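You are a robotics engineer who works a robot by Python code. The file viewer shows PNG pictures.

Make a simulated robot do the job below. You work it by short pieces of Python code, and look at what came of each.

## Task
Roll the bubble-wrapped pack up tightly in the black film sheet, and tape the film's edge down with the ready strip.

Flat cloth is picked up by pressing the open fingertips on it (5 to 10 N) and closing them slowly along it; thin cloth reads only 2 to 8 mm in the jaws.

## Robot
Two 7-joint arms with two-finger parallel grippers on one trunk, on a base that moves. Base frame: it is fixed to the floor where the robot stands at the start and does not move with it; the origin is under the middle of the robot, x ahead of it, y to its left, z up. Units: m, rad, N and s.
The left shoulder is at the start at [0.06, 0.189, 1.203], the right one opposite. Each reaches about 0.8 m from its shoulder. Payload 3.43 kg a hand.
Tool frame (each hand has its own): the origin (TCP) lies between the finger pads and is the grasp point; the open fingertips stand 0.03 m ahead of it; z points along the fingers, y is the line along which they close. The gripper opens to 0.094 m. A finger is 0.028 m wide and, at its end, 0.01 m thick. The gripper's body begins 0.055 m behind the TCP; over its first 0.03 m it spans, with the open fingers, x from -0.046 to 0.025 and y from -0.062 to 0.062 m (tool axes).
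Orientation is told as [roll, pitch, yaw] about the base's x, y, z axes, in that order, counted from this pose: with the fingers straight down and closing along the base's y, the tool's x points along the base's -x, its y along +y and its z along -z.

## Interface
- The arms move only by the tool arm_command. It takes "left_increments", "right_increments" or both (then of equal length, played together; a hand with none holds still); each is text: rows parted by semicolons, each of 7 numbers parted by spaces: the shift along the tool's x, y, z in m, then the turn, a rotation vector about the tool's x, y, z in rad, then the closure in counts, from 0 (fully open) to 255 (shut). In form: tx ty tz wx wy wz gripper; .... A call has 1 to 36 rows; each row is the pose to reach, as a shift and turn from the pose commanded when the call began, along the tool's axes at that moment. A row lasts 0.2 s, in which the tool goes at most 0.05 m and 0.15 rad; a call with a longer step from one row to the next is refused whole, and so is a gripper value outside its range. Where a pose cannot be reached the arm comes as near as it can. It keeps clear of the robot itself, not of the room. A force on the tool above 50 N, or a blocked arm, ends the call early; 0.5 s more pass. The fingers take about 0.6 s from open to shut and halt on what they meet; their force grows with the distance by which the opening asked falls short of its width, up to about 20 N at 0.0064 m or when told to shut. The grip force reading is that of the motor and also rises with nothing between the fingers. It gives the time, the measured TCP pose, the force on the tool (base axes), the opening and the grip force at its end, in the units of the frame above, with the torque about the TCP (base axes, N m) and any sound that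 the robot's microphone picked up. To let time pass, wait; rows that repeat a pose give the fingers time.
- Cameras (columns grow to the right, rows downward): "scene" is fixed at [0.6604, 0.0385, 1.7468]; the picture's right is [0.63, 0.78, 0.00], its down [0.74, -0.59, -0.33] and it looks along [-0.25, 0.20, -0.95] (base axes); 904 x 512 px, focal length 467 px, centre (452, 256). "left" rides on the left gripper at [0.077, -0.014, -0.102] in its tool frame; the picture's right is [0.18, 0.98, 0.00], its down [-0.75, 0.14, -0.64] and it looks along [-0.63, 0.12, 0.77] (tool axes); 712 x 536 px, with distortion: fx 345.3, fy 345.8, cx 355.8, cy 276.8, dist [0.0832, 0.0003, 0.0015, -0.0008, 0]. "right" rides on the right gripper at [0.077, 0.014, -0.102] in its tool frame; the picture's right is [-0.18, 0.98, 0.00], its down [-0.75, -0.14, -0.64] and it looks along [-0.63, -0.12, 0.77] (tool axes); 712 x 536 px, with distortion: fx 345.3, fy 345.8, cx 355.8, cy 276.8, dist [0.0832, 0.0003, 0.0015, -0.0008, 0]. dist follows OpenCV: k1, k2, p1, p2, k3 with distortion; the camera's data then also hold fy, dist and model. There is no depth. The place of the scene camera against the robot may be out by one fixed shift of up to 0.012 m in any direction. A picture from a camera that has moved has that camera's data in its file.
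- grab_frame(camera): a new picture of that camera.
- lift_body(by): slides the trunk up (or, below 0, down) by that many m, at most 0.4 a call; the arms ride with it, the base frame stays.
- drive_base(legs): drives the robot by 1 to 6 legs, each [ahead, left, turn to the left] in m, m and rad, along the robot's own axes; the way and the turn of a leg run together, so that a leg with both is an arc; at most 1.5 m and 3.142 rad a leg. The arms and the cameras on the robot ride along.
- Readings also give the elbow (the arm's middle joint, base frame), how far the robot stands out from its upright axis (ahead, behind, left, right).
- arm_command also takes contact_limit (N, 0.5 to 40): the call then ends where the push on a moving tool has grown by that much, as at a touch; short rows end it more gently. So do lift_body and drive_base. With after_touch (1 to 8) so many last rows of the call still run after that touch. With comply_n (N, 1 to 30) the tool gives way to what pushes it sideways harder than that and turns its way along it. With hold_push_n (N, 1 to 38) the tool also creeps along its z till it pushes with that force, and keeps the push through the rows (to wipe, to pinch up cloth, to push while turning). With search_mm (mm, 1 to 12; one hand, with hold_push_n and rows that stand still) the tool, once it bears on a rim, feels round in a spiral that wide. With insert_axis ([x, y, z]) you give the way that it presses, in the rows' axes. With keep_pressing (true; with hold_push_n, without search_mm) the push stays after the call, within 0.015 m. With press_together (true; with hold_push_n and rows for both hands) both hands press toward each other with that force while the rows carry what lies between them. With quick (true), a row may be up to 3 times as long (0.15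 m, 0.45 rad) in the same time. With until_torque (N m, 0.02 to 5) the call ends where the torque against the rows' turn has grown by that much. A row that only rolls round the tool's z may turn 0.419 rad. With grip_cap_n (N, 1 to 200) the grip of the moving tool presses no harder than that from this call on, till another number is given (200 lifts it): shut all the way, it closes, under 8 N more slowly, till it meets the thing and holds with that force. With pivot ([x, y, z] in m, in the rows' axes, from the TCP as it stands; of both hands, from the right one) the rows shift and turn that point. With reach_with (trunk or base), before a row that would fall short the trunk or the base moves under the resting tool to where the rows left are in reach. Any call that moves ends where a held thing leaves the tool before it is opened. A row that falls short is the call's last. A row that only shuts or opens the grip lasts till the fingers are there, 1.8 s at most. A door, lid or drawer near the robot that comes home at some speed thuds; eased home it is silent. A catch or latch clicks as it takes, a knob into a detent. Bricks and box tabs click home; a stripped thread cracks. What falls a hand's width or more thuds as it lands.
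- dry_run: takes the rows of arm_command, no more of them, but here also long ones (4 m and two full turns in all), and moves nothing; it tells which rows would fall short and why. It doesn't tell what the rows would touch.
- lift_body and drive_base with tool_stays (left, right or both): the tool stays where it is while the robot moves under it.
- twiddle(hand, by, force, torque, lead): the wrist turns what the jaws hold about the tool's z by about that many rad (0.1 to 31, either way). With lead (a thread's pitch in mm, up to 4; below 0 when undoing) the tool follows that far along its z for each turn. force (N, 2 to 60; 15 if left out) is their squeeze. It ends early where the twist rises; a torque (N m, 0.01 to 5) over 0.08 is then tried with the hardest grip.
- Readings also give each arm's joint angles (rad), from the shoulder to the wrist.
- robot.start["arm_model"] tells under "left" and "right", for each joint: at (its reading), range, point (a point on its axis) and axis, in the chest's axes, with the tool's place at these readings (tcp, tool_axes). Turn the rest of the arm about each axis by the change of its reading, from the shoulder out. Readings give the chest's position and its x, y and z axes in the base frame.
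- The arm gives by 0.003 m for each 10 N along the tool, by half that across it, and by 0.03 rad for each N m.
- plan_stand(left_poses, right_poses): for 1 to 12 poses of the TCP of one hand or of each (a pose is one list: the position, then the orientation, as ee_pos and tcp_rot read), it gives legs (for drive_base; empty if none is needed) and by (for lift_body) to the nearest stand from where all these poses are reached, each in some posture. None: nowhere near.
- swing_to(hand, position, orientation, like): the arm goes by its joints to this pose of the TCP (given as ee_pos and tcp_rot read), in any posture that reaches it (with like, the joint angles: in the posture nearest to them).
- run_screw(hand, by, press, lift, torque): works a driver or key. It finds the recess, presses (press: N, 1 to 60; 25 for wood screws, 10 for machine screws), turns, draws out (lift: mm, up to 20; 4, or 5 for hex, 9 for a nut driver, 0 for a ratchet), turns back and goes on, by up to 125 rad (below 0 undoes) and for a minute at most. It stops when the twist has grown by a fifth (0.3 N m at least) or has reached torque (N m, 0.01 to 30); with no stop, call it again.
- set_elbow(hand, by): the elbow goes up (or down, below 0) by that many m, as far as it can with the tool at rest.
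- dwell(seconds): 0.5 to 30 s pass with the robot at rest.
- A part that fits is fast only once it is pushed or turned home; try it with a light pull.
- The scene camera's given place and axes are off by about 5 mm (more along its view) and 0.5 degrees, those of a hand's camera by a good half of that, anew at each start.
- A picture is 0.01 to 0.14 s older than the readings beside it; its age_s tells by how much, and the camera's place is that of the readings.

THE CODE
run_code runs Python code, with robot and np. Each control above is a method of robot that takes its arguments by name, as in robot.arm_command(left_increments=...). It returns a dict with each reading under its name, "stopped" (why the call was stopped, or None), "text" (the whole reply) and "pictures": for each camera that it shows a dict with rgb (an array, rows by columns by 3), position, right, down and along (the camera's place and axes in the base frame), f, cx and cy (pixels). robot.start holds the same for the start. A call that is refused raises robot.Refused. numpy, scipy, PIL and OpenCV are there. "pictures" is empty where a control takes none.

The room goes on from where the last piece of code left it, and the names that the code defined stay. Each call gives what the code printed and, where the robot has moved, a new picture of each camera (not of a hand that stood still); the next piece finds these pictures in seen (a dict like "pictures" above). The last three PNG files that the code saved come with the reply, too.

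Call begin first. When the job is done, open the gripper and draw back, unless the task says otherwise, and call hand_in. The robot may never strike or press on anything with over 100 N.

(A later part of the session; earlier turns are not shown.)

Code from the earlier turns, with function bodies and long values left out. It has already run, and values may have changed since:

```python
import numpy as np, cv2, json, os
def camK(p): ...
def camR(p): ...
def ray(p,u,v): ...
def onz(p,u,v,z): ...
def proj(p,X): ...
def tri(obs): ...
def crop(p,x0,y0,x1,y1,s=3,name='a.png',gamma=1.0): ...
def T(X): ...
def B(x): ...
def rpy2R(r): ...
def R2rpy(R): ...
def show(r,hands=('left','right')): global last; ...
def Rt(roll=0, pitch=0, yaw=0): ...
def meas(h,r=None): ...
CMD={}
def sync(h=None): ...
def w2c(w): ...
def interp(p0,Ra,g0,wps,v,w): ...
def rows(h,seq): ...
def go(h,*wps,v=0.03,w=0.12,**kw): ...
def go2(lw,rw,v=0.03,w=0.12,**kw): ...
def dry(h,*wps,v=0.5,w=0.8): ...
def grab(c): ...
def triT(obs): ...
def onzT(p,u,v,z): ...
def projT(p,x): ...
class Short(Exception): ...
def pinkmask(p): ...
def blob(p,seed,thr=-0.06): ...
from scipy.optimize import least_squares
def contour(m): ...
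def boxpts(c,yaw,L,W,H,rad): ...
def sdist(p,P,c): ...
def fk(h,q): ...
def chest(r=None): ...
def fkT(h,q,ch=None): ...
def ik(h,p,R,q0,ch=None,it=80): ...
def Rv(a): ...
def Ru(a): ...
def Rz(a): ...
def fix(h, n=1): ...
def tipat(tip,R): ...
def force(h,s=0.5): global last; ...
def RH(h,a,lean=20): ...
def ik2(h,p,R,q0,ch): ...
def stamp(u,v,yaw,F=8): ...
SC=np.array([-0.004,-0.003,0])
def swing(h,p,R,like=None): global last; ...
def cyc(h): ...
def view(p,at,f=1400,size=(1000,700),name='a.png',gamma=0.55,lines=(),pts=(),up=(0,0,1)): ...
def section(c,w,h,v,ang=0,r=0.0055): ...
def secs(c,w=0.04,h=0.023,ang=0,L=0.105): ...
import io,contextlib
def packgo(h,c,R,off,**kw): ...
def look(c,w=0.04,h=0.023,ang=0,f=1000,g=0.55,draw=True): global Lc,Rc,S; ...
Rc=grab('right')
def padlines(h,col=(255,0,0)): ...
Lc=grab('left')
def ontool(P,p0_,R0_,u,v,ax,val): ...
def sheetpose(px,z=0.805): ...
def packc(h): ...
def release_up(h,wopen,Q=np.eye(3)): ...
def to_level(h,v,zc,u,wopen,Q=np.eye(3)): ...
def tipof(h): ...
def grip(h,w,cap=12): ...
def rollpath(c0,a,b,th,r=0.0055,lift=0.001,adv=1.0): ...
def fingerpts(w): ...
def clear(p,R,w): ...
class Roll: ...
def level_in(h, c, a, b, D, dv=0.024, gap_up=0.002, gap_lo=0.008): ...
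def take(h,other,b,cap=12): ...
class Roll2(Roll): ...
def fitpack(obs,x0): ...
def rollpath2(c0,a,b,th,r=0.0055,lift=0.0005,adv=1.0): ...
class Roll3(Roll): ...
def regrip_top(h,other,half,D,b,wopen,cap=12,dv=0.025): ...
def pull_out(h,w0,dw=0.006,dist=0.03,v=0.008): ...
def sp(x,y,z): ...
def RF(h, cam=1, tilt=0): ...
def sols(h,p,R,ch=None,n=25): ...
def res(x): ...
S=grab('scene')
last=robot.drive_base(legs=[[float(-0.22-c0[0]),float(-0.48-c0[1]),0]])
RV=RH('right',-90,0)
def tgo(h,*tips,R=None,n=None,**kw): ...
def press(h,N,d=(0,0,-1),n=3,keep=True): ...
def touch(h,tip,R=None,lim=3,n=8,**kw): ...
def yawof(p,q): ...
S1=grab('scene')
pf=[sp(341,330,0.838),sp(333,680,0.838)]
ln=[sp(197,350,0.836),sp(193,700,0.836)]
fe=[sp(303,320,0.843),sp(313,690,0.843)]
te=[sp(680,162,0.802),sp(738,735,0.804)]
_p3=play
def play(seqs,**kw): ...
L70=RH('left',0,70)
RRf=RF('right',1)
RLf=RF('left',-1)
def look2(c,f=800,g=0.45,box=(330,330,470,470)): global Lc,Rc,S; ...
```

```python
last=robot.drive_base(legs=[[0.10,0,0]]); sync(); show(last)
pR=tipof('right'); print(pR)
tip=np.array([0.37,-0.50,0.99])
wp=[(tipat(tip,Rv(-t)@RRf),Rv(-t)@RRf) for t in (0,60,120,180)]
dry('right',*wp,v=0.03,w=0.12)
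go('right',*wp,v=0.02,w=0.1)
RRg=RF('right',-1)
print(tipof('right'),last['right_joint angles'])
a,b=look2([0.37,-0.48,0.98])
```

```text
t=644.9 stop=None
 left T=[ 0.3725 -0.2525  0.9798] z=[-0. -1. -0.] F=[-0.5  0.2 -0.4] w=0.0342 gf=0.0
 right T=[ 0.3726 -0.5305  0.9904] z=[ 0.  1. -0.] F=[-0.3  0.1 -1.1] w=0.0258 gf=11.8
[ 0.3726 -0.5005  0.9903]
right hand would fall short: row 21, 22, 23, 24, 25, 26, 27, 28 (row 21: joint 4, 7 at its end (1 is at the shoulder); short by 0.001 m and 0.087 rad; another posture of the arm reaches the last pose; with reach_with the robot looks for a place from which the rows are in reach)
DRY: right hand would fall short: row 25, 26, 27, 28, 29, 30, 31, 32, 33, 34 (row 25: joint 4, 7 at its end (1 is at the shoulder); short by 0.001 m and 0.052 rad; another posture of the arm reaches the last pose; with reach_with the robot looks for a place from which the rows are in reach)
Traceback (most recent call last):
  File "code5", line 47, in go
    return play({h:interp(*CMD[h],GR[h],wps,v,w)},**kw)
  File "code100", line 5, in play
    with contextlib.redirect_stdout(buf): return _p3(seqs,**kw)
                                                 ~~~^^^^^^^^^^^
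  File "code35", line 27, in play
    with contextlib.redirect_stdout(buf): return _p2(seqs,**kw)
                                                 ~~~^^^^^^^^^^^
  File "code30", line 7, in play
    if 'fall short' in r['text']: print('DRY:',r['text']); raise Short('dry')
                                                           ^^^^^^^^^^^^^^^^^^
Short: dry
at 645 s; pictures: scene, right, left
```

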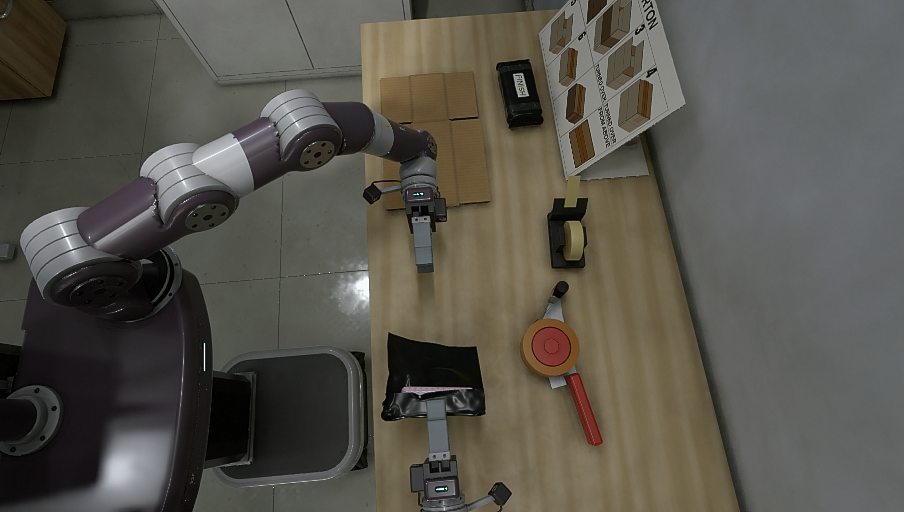

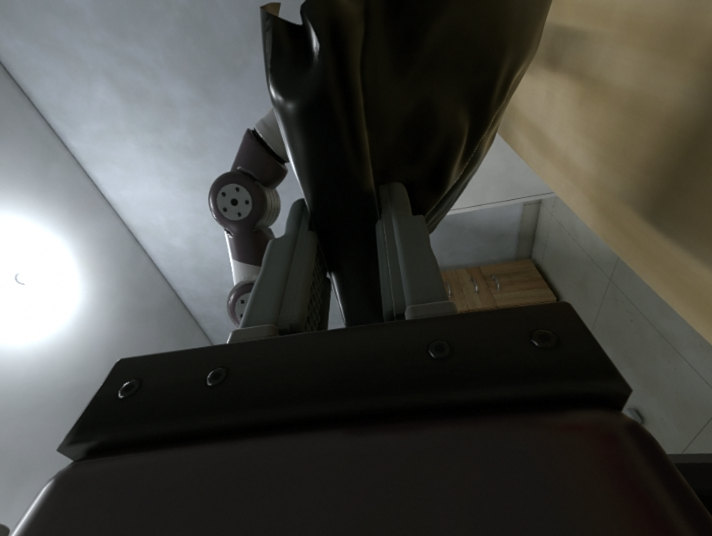

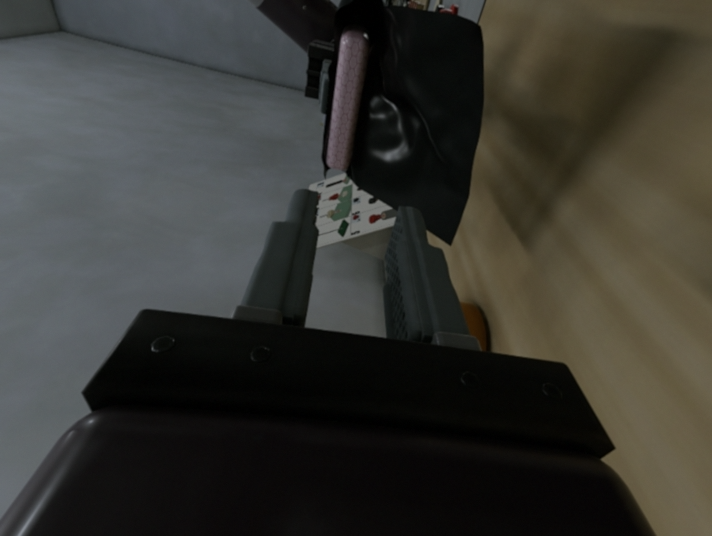

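```python
wp=[(tipat(tip,Rv(t)@RRf),Rv(t)@RRf) for t in (0,60,120,180)]
go('right',*wp,v=0.02,w=0.1)
RRg=RF('right',-1)
print(tipof('right'),last['right_joint angles'])
a,b=look2([0.37,-0.48,0.98])
```

```text
t=652.7 stop=None
 right T=[ 0.3705 -0.5293  0.9893] z=[-0.  1. -0.] F=[ 0.8  0.3 -0.7] w=0.0258 gf=11.6
[ 0.3704 -0.4993  0.9892] [0.148, 1.126, 0.379, 1.264, -1.712, -1.627, 1.937]
scene crop origin 361 326
at 653 s; pictures: scene, right, a.png, b.png, c.png
```

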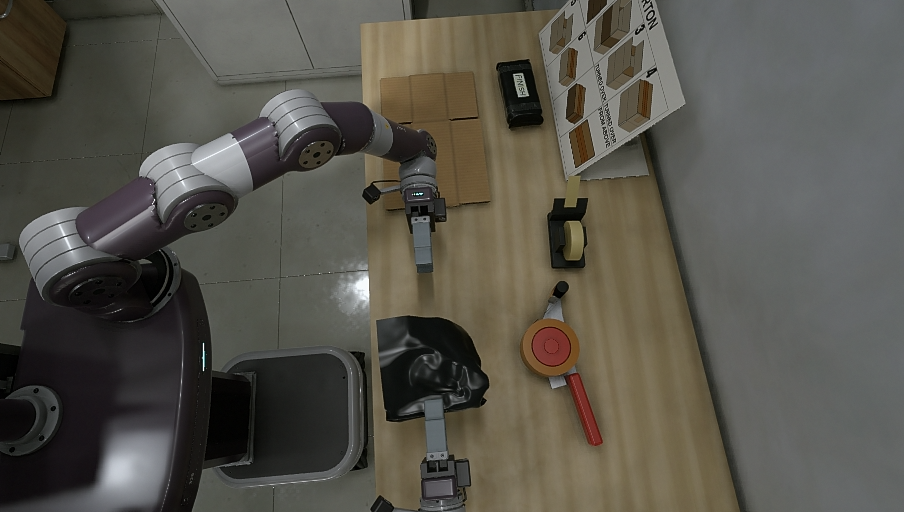

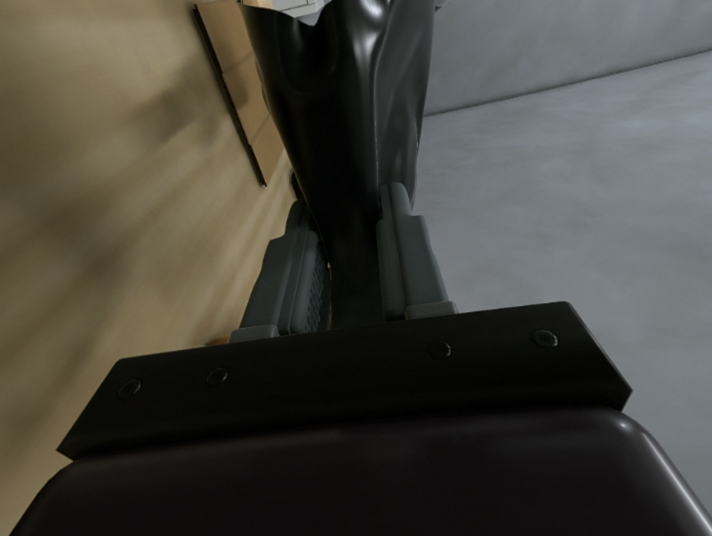

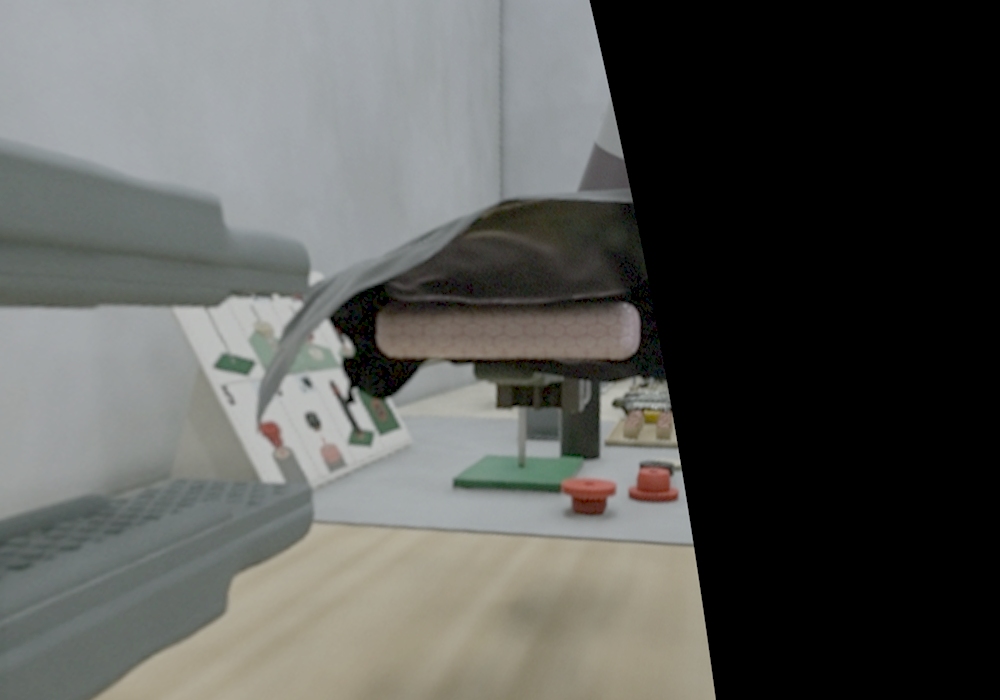

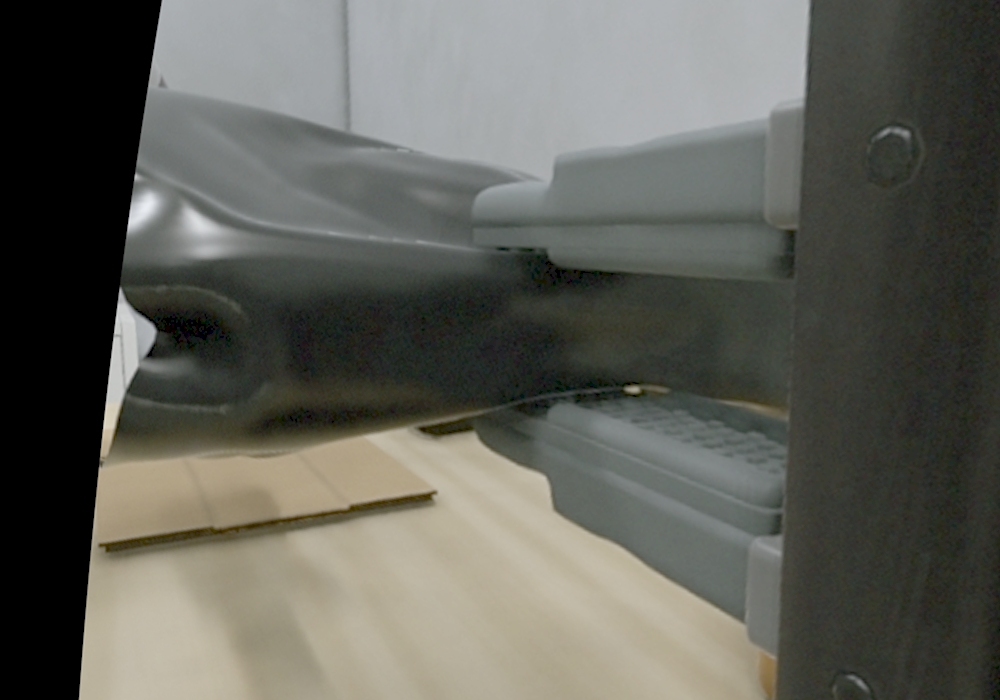

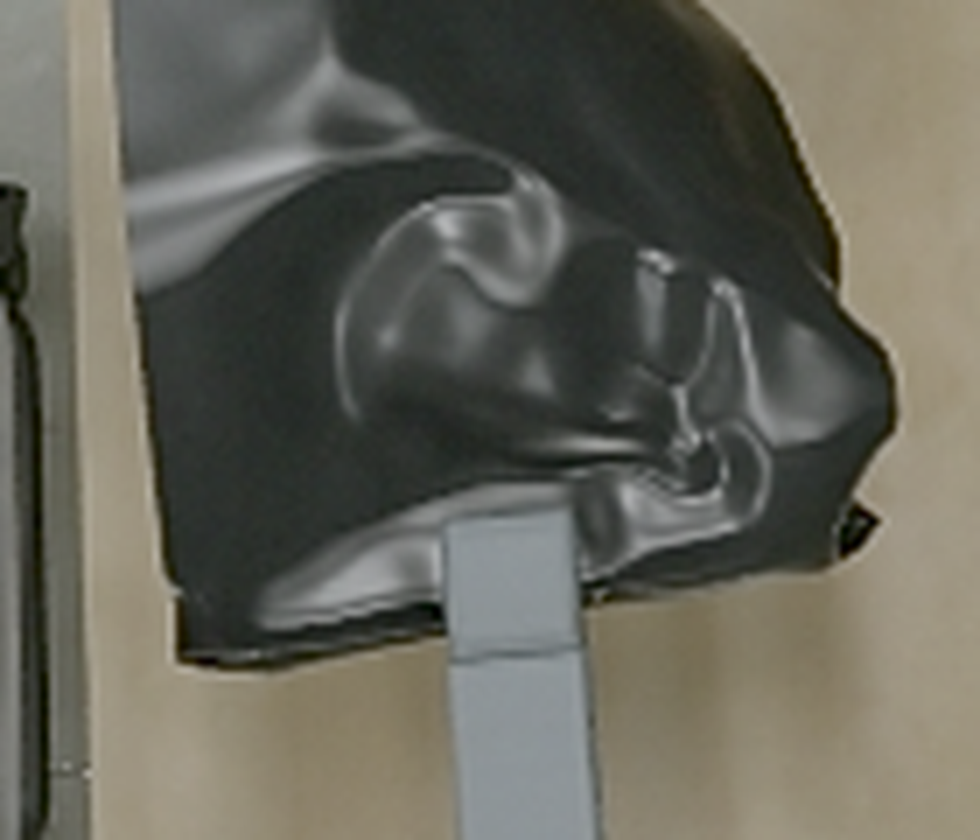

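```python
a=view(Lc,[0.37,-0.48,0.989],f=2400,name='a.png',gamma=0.45)
m=blob(a,(500,350)) if False else None
rgb=a['rgb'].astype(float); pm=(rgb[...,0]-rgb[...,1]>10)&(rgb[...,0]>105)
pm=cv2.morphologyEx(pm.astype(np.uint8),cv2.MORPH_OPEN,np.ones((7,7),np.uint8)); pm=cv2.morphologyEx(pm,cv2.MORPH_CLOSE,np.ones((15,15),np.uint8))
n,lab=cv2.connectedComponents(pm); c=contour(lab==lab[350,500]); print(c.min(0),c.max(0))
def res(x):
    P=boxpts(np.zeros(3),0,0.110,0.039,0.023,0.0055)@(Rz(3.2)@Rv(x[3])).T+x[:3]; return sdist(a,P,c)
s=least_squares(res,[0.37,-0.4975,0.989,0],x_scale=[1,1,1,500],loss='soft_l1',f_scale=2); print(s.x,np.abs(s.fun).mean())
print(tipof('right'),tipof('left'))
```

```text
[139. 306.] [911. 436.]
[ 0.3774 -0.5434  0.9826  2.0314] 18.129121036736286
[ 0.3704 -0.4993  0.9892] [ 0.3708 -0.2825  0.9813]
at 653 s; pictures: a.png
```

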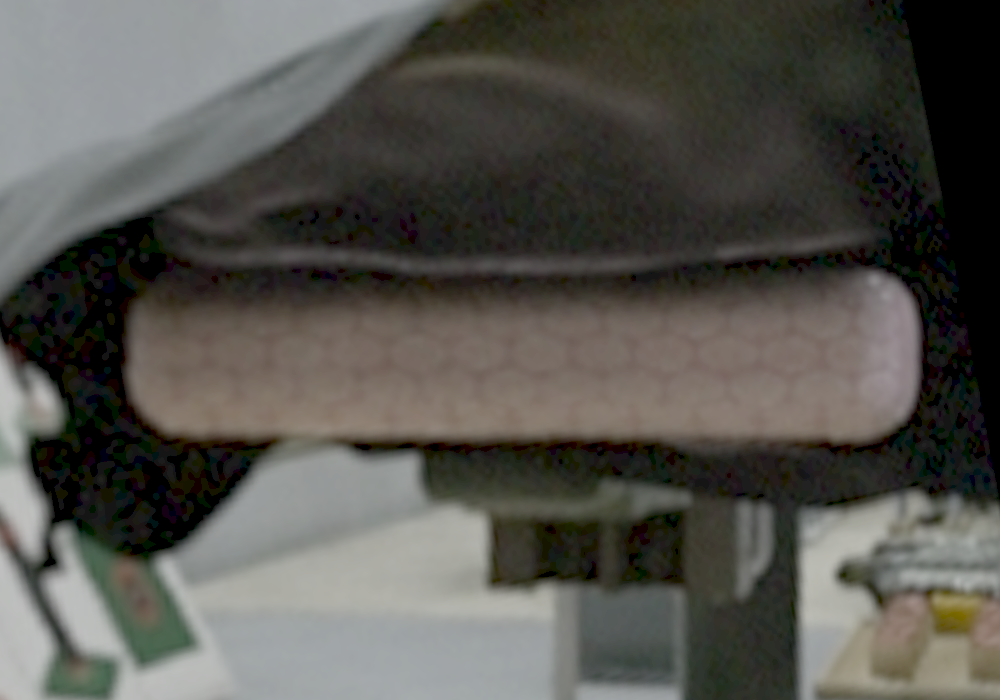

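```python
zp=0.9888; vf=-0.478; uc=0.3695
RLw=Rz(3.2)@RLf
sync('left')
go('left',(tipat([uc,-0.30,zp+0.11],RLw),RLw,w2c(0.031)),(tipat([uc,vf+0.011,zp+0.11],RLw),RLw),v=0.025,quiet=True); fix('left')
tgo('left',[uc,vf+0.011,zp+0.06],R=RLw,n=6,quiet=True); fix('left'); print(tipof('left'),tipof('right'))
tgo('left',[uc,vf+0.009,zp+0.028],R=RLw,n=8,contact_limit=6); print(tipof('left'),tipof('right'))
a,b=look2([0.37,-0.48,0.985])
```

```text
[ 0.3715 -0.4666  1.0511] [ 0.3703 -0.4998  0.9907]
  !! left off by 0.0040
t=661.5 stop=None
 left T=[ 0.3703 -0.439   1.02  ] z=[ 0.06 -1.    0.  ] F=[-0.4 -0.4  0.1] w=0.0305 gf=0.1
[ 0.3719 -0.4689  1.0201] [ 0.3703 -0.4997  0.9907]
scene crop origin 361 325
at 662 s; pictures: scene, left, a.png, b.png, c.png
```

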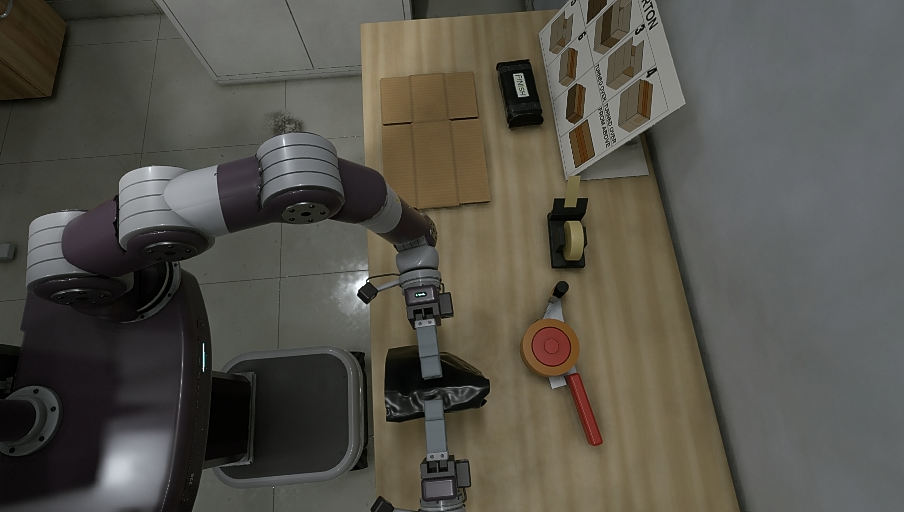

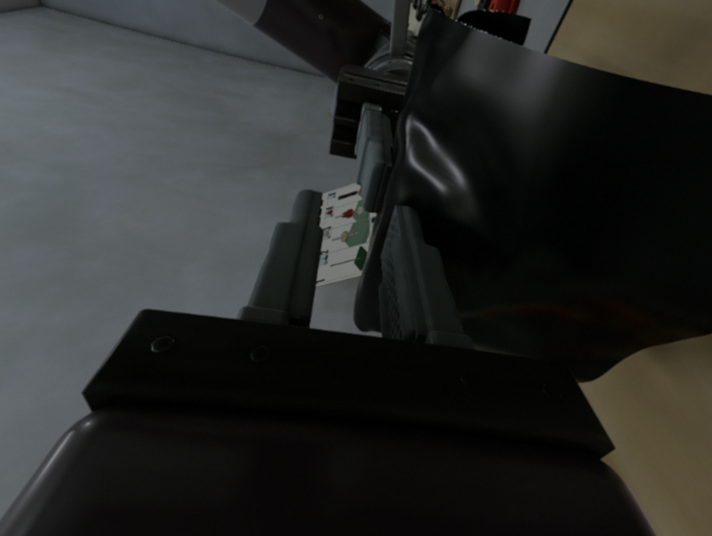

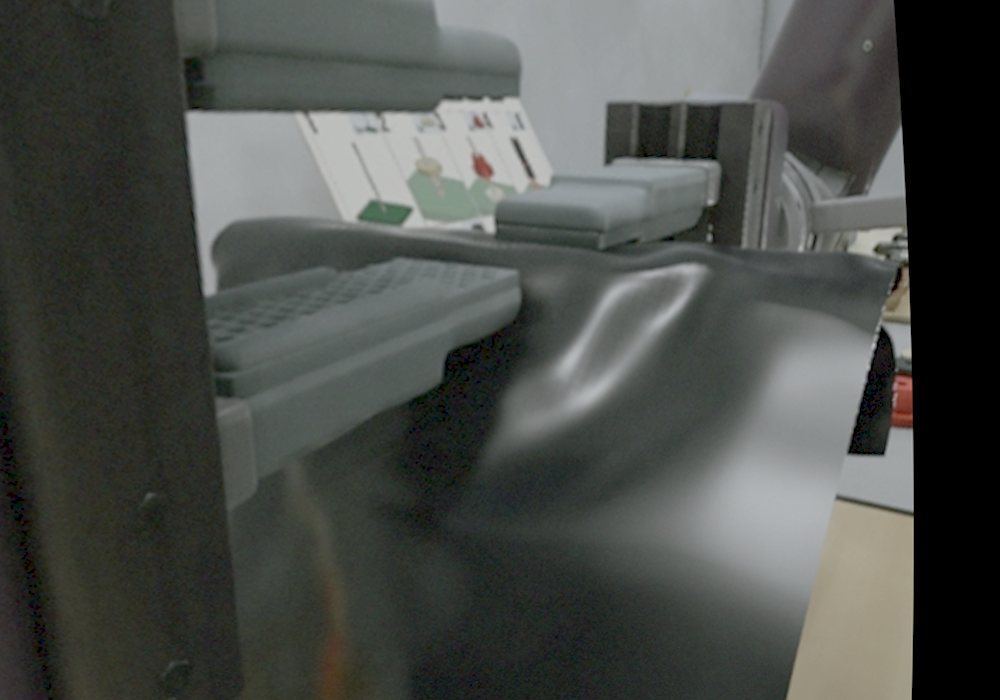

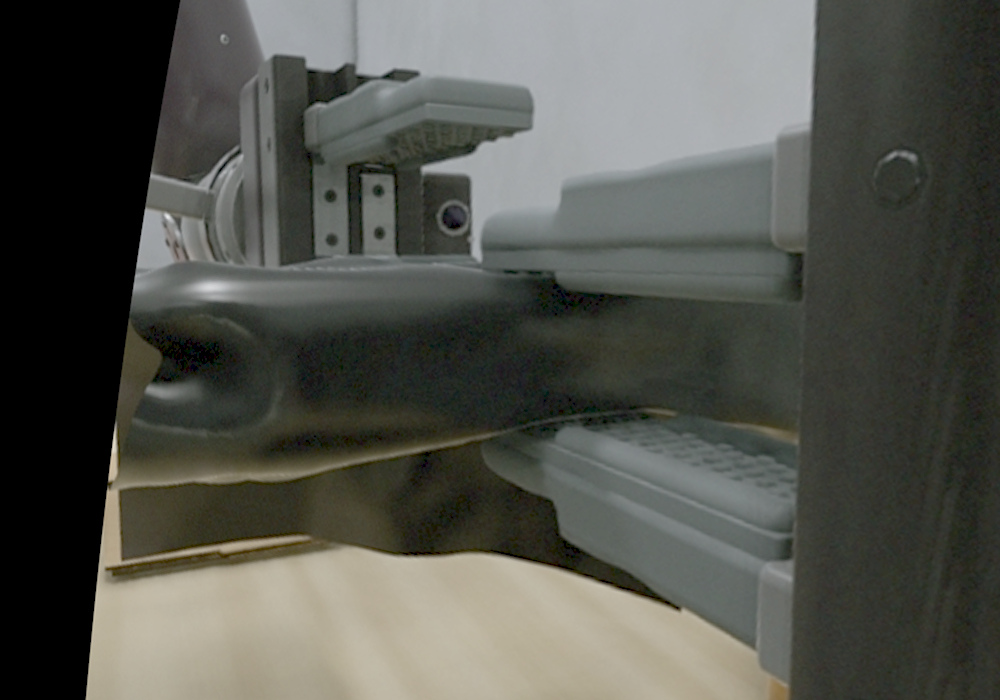

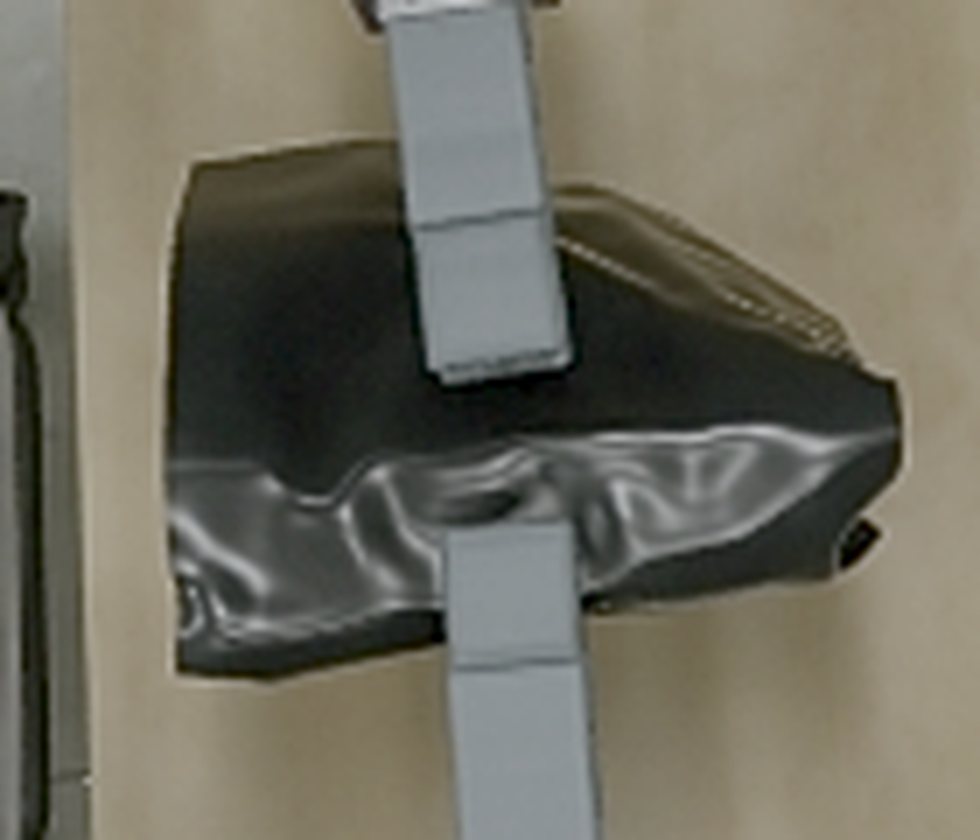

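```python
sync(); zp=tipof('right')[2]-0.0004
tl=tipof('left')
tgo('left',[uc+0.001,tl[1],zp+0.023],R=RLw,n=3,quiet=True); sync('left'); print(tipof('left'))
touch('left',[uc+0.001,vf-0.004,zp+0.023],R=RLw,lim=2,n=8)
p,R=CMD['left']
go('left',(None,None,None,2),(p+[0,0,-0.014],None,None,8),hold_push_n=2); sync('left'); print(tipof('left'),tipof('right'),T(last['right_wrist_force']))
a,b=look2([0.37,-0.48,0.985])
```

```text
[ 0.3708 -0.4679  1.0112]
t=665.3 stop=stopped in row 8 (left hand): touch
 left T=[ 0.369  -0.4481  1.0139] z=[ 0.06 -1.    0.  ] F=[-0.5  1.1  0. ] w=0.0305 gf=0.0
  touch [ 0.3706 -0.478   1.0139]
t=667.8 stop=None
 left T=[ 0.3694 -0.4502  0.9999] z=[ 0.06 -1.    0.  ] F=[-0.4  2.   0.6] w=0.0304 gf=0.1
[ 0.3711 -0.4802  0.9999] [ 0.3692 -0.5004  0.9891] [ 0.32   -2.0779 -1.4   ]
scene crop origin 361 325
at 668 s; pictures: scene, left, a.png, b.png, c.png
```

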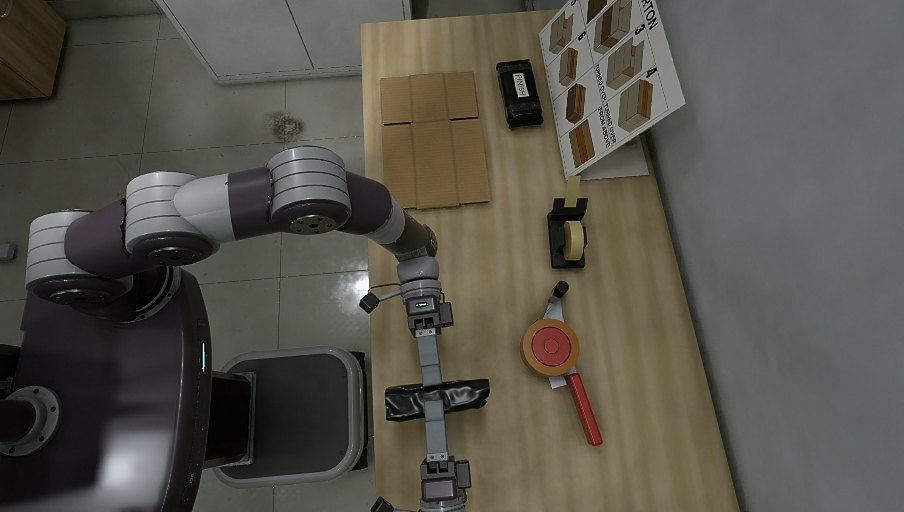

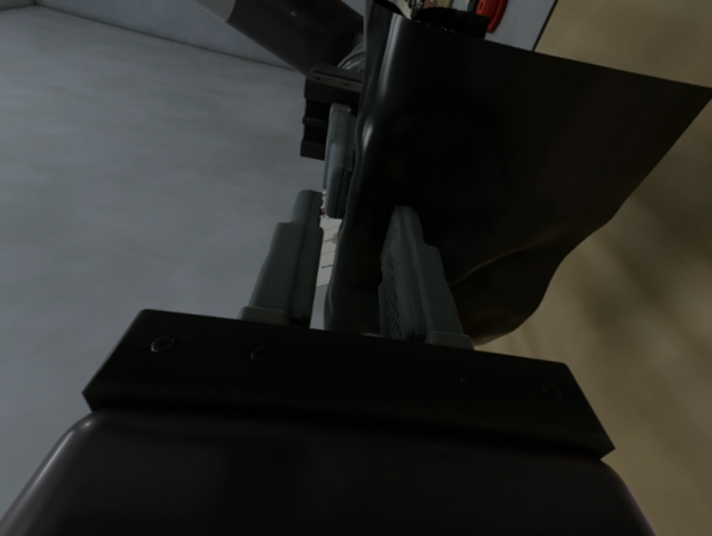

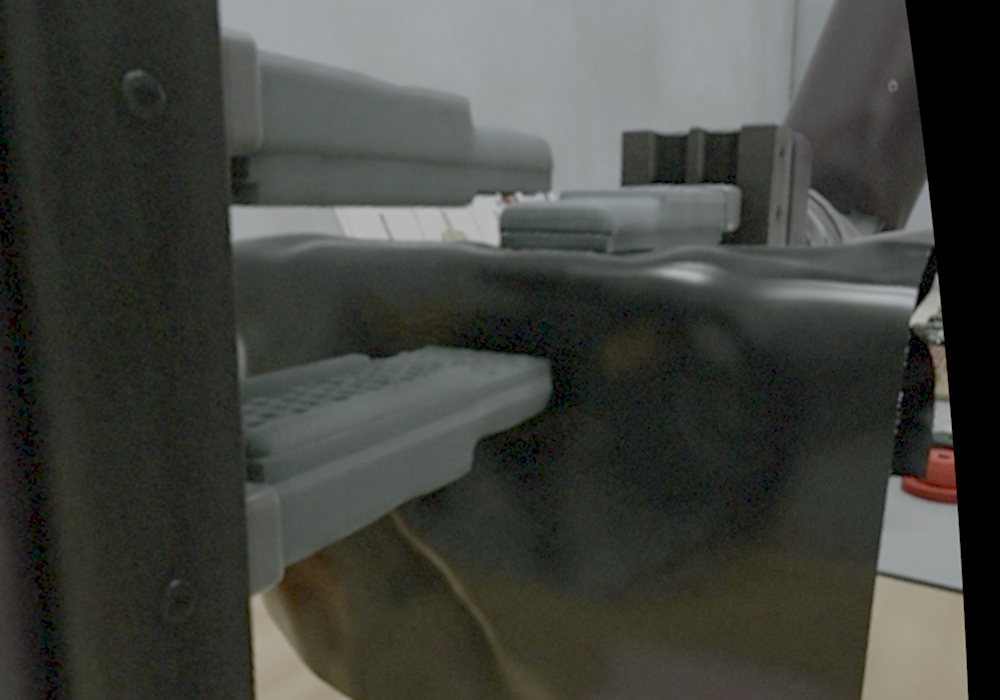

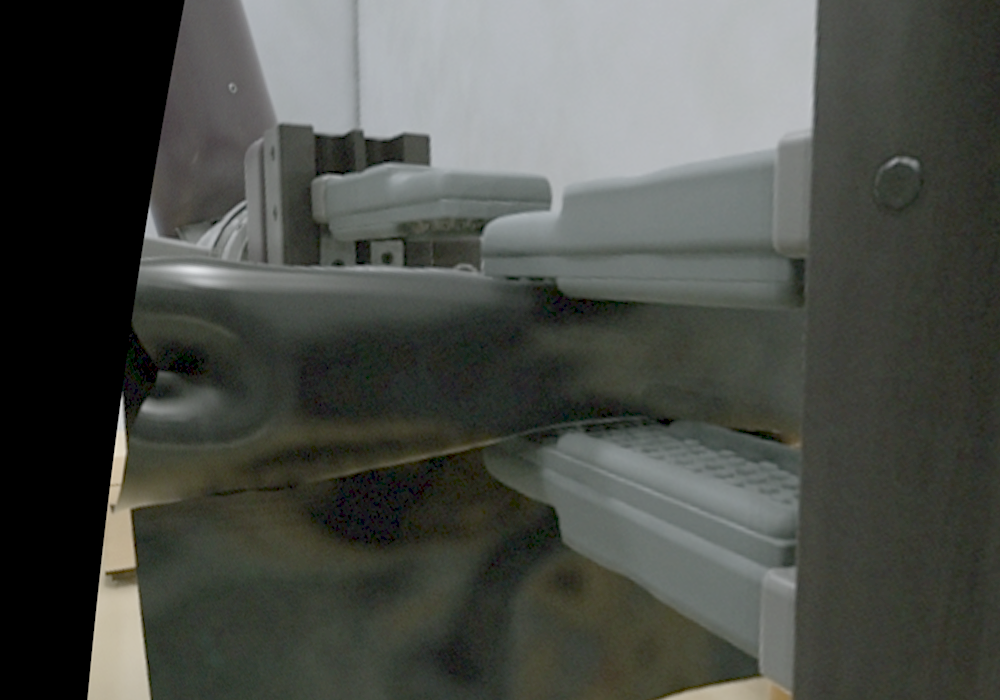

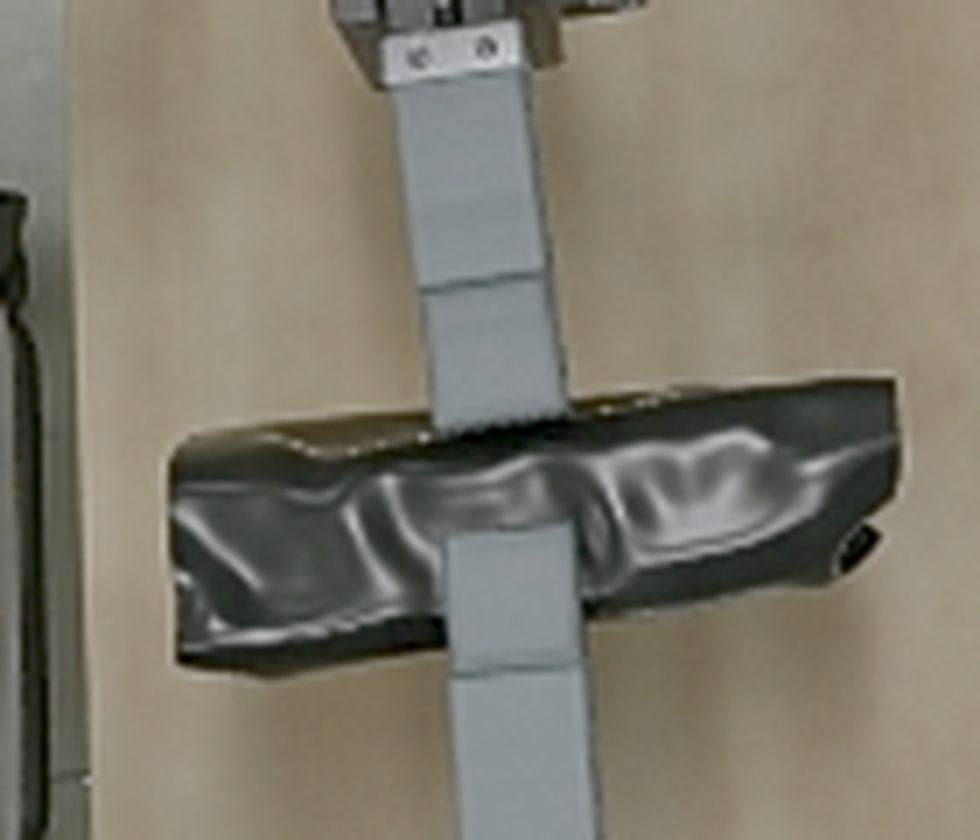

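```python
sync(); p,R=CMD['left']
go('left',(p+[0,0,-0.005],None,None,4),hold_push_n=2); sync(); print(tipof('left'),tipof('right'))
tl=tipof('left'); zp=tipof('right')[2]
tgo('left',[tl[0],tl[1],zp+0.001],[tl[0],tl[1]-0.002,zp-0.0005],[tl[0],-0.485,zp-0.0005],R=RLw,n=2,contact_limit=6); sync(); print(tipof('left'),tipof('right'))
p,R=CMD['left']; ax=[float(x) for x in R.T@np.array([0,0,1.])]
dv=-0.4905-tipof('left')[1]
go('left',(None,None,None,2),(p+R[:,2]*abs(dv),None,None,5),hold_push_n=1.5,insert_axis=ax); sync(); print(tipof('left'),tipof('right'),T(last['right_wrist_force']))
a,b=look2([0.37,-0.49,0.98])
```

```text
t=669.5 stop=None
 left T=[ 0.3677 -0.4503  0.9947] z=[ 0.06 -1.    0.  ] F=[-0.4  1.1 -0.7] w=0.0304 gf=0.0
[ 0.3693 -0.4802  0.9947] [ 0.369  -0.4999  0.9894]
t=671.2 stop=None
 left T=[ 0.369  -0.4553  0.989 ] z=[ 0.06 -1.    0.  ] F=[ 1.  -0.  -0.3] w=0.0304 gf=0.0
[ 0.3707 -0.4853  0.989 ] [ 0.3691 -0.4999  0.9894]
t=673.1 stop=None
 left T=[ 0.3681 -0.4602  0.9914] z=[ 0.06 -1.    0.  ] F=[-0.1  0.1 -0.7] w=0.0309 gf=0.4
[ 0.3697 -0.4901  0.9914] [ 0.3692 -0.5002  0.9895] [ 0.9212 -0.8255  0.4   ]
scene crop origin 362 332
at 673 s; pictures: scene, left, a.png, b.png, c.png
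```

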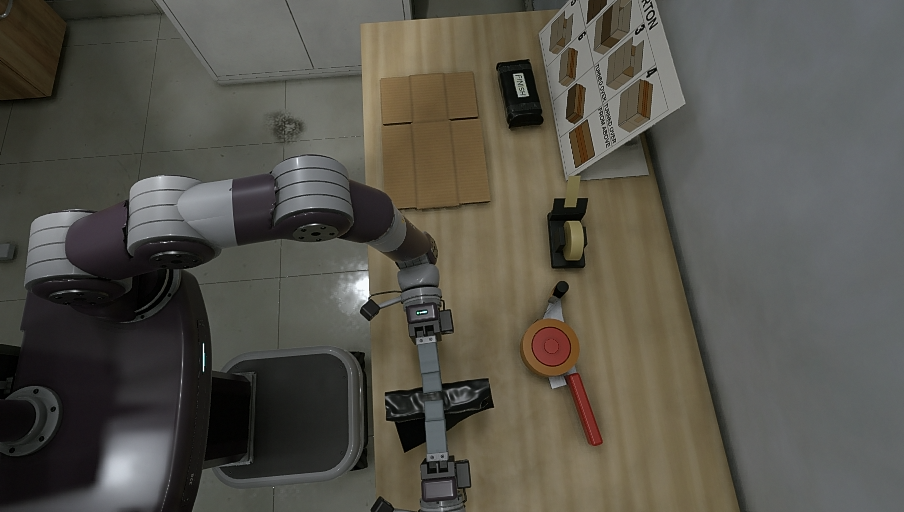

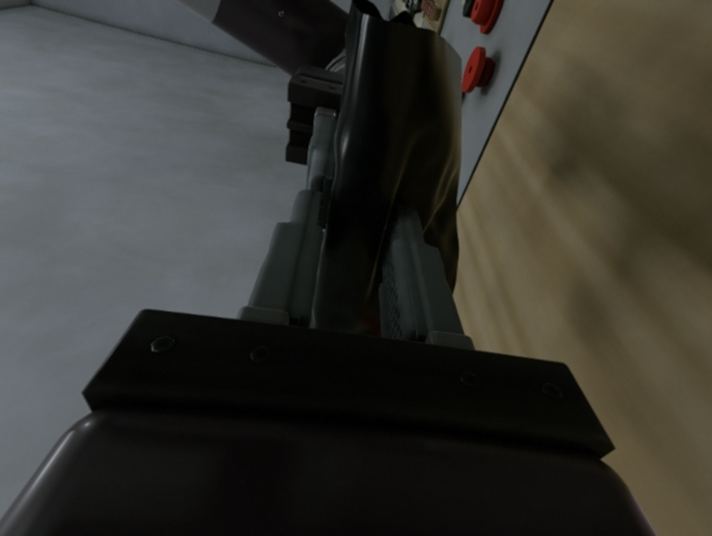

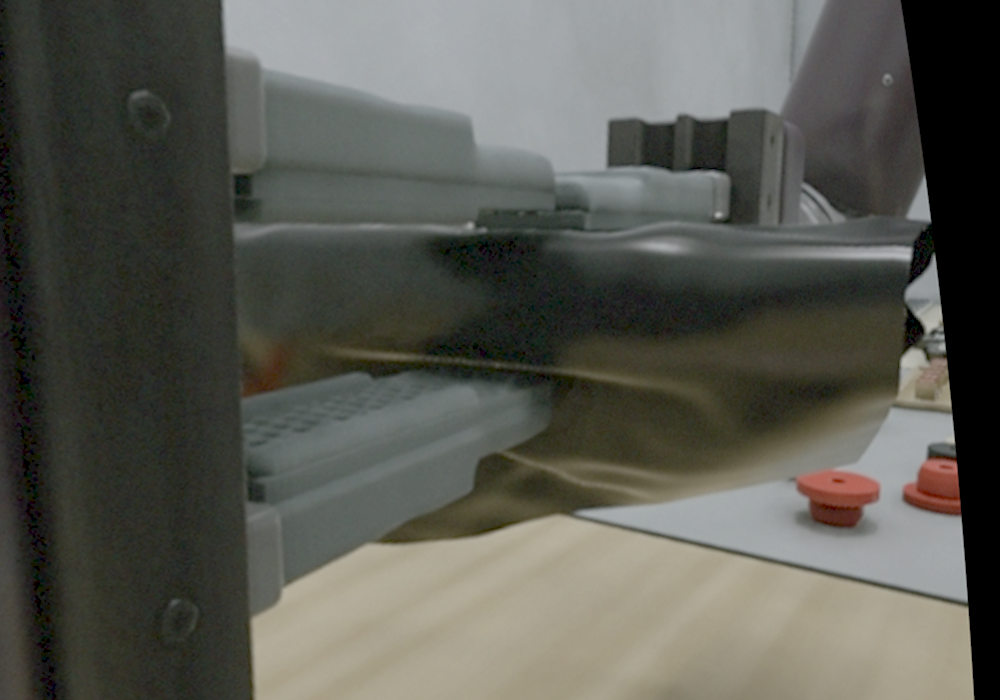

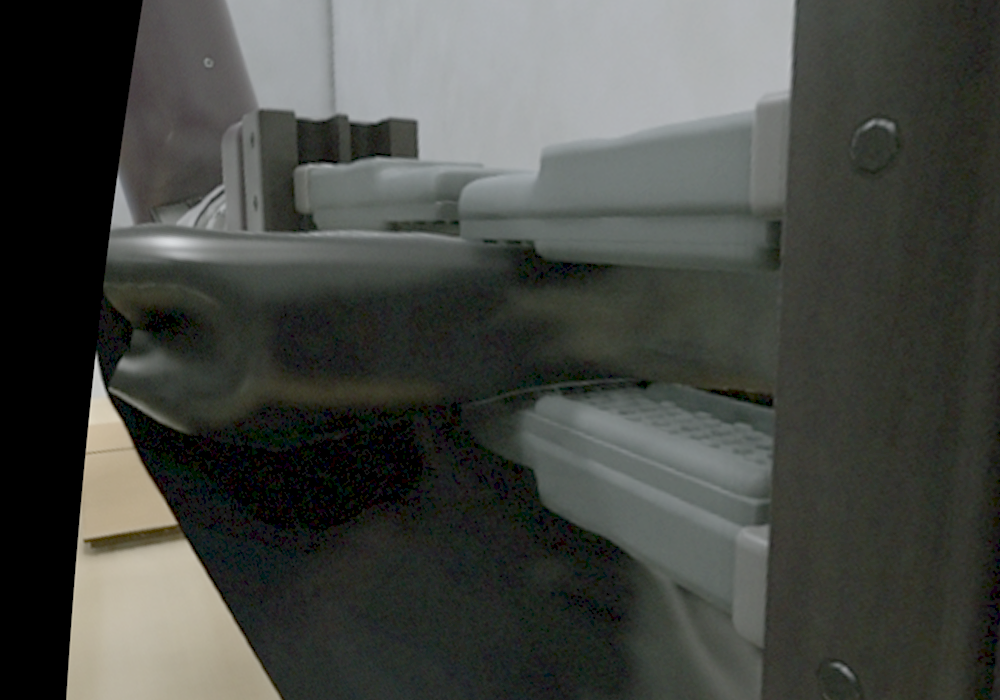

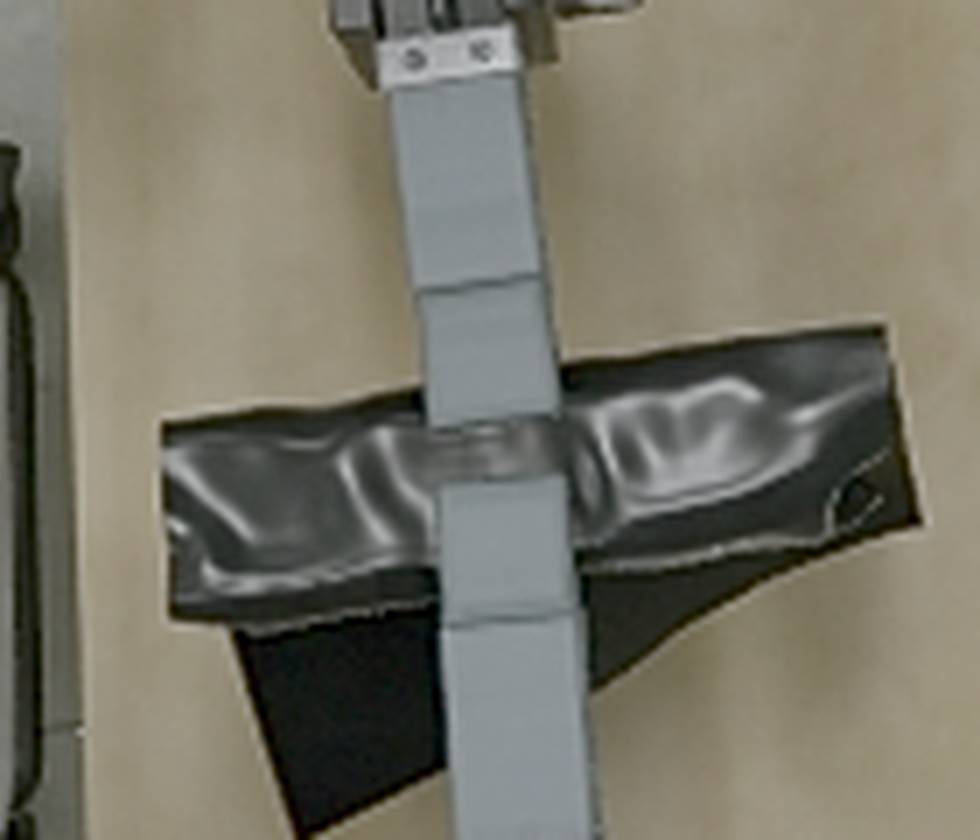

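```python
def st(): 
    sync(); print('   L',tipof('left'),T(last['left_wrist_force']).round(1),last['left_gripper_width'],'| R',tipof('right'),T(last['right_wrist_force']).round(1),last['right_gripper_width'])
sync(); p,R=CMD['left']
go('left',(p+[0,0,-0.002],None,w2c(0.027),3),(None,None,w2c(0.016),2),(None,None,None,3),grip_cap_n=9,quiet=True); st()
p,R=CMD['right']
go('right',(None,None,w2c(0.0295),3),(None,None,None,1),(p+[0,-0.007,0],None,None,3),(None,None,None,1),grip_cap_n=200,quiet=True); st()
a,b=look2([0.37,-0.49,0.98])
```

```text
L [ 0.3701 -0.4888  0.9896] [-0.1 -0.3  0.6] 0.0263 | R [ 0.3691 -0.4999  0.9891] [ 0.8 -0.5 -1.8] 0.0258
   L [ 0.3702 -0.4889  0.9893] [ 0.2  0.3 -0.1] 0.0258 | R [ 0.37   -0.5066  0.9902] [-0.3  0.2  0.1] 0.0292
scene crop origin 362 332
at 678 s; pictures: scene, right, left, a.png, b.png, c.png
```

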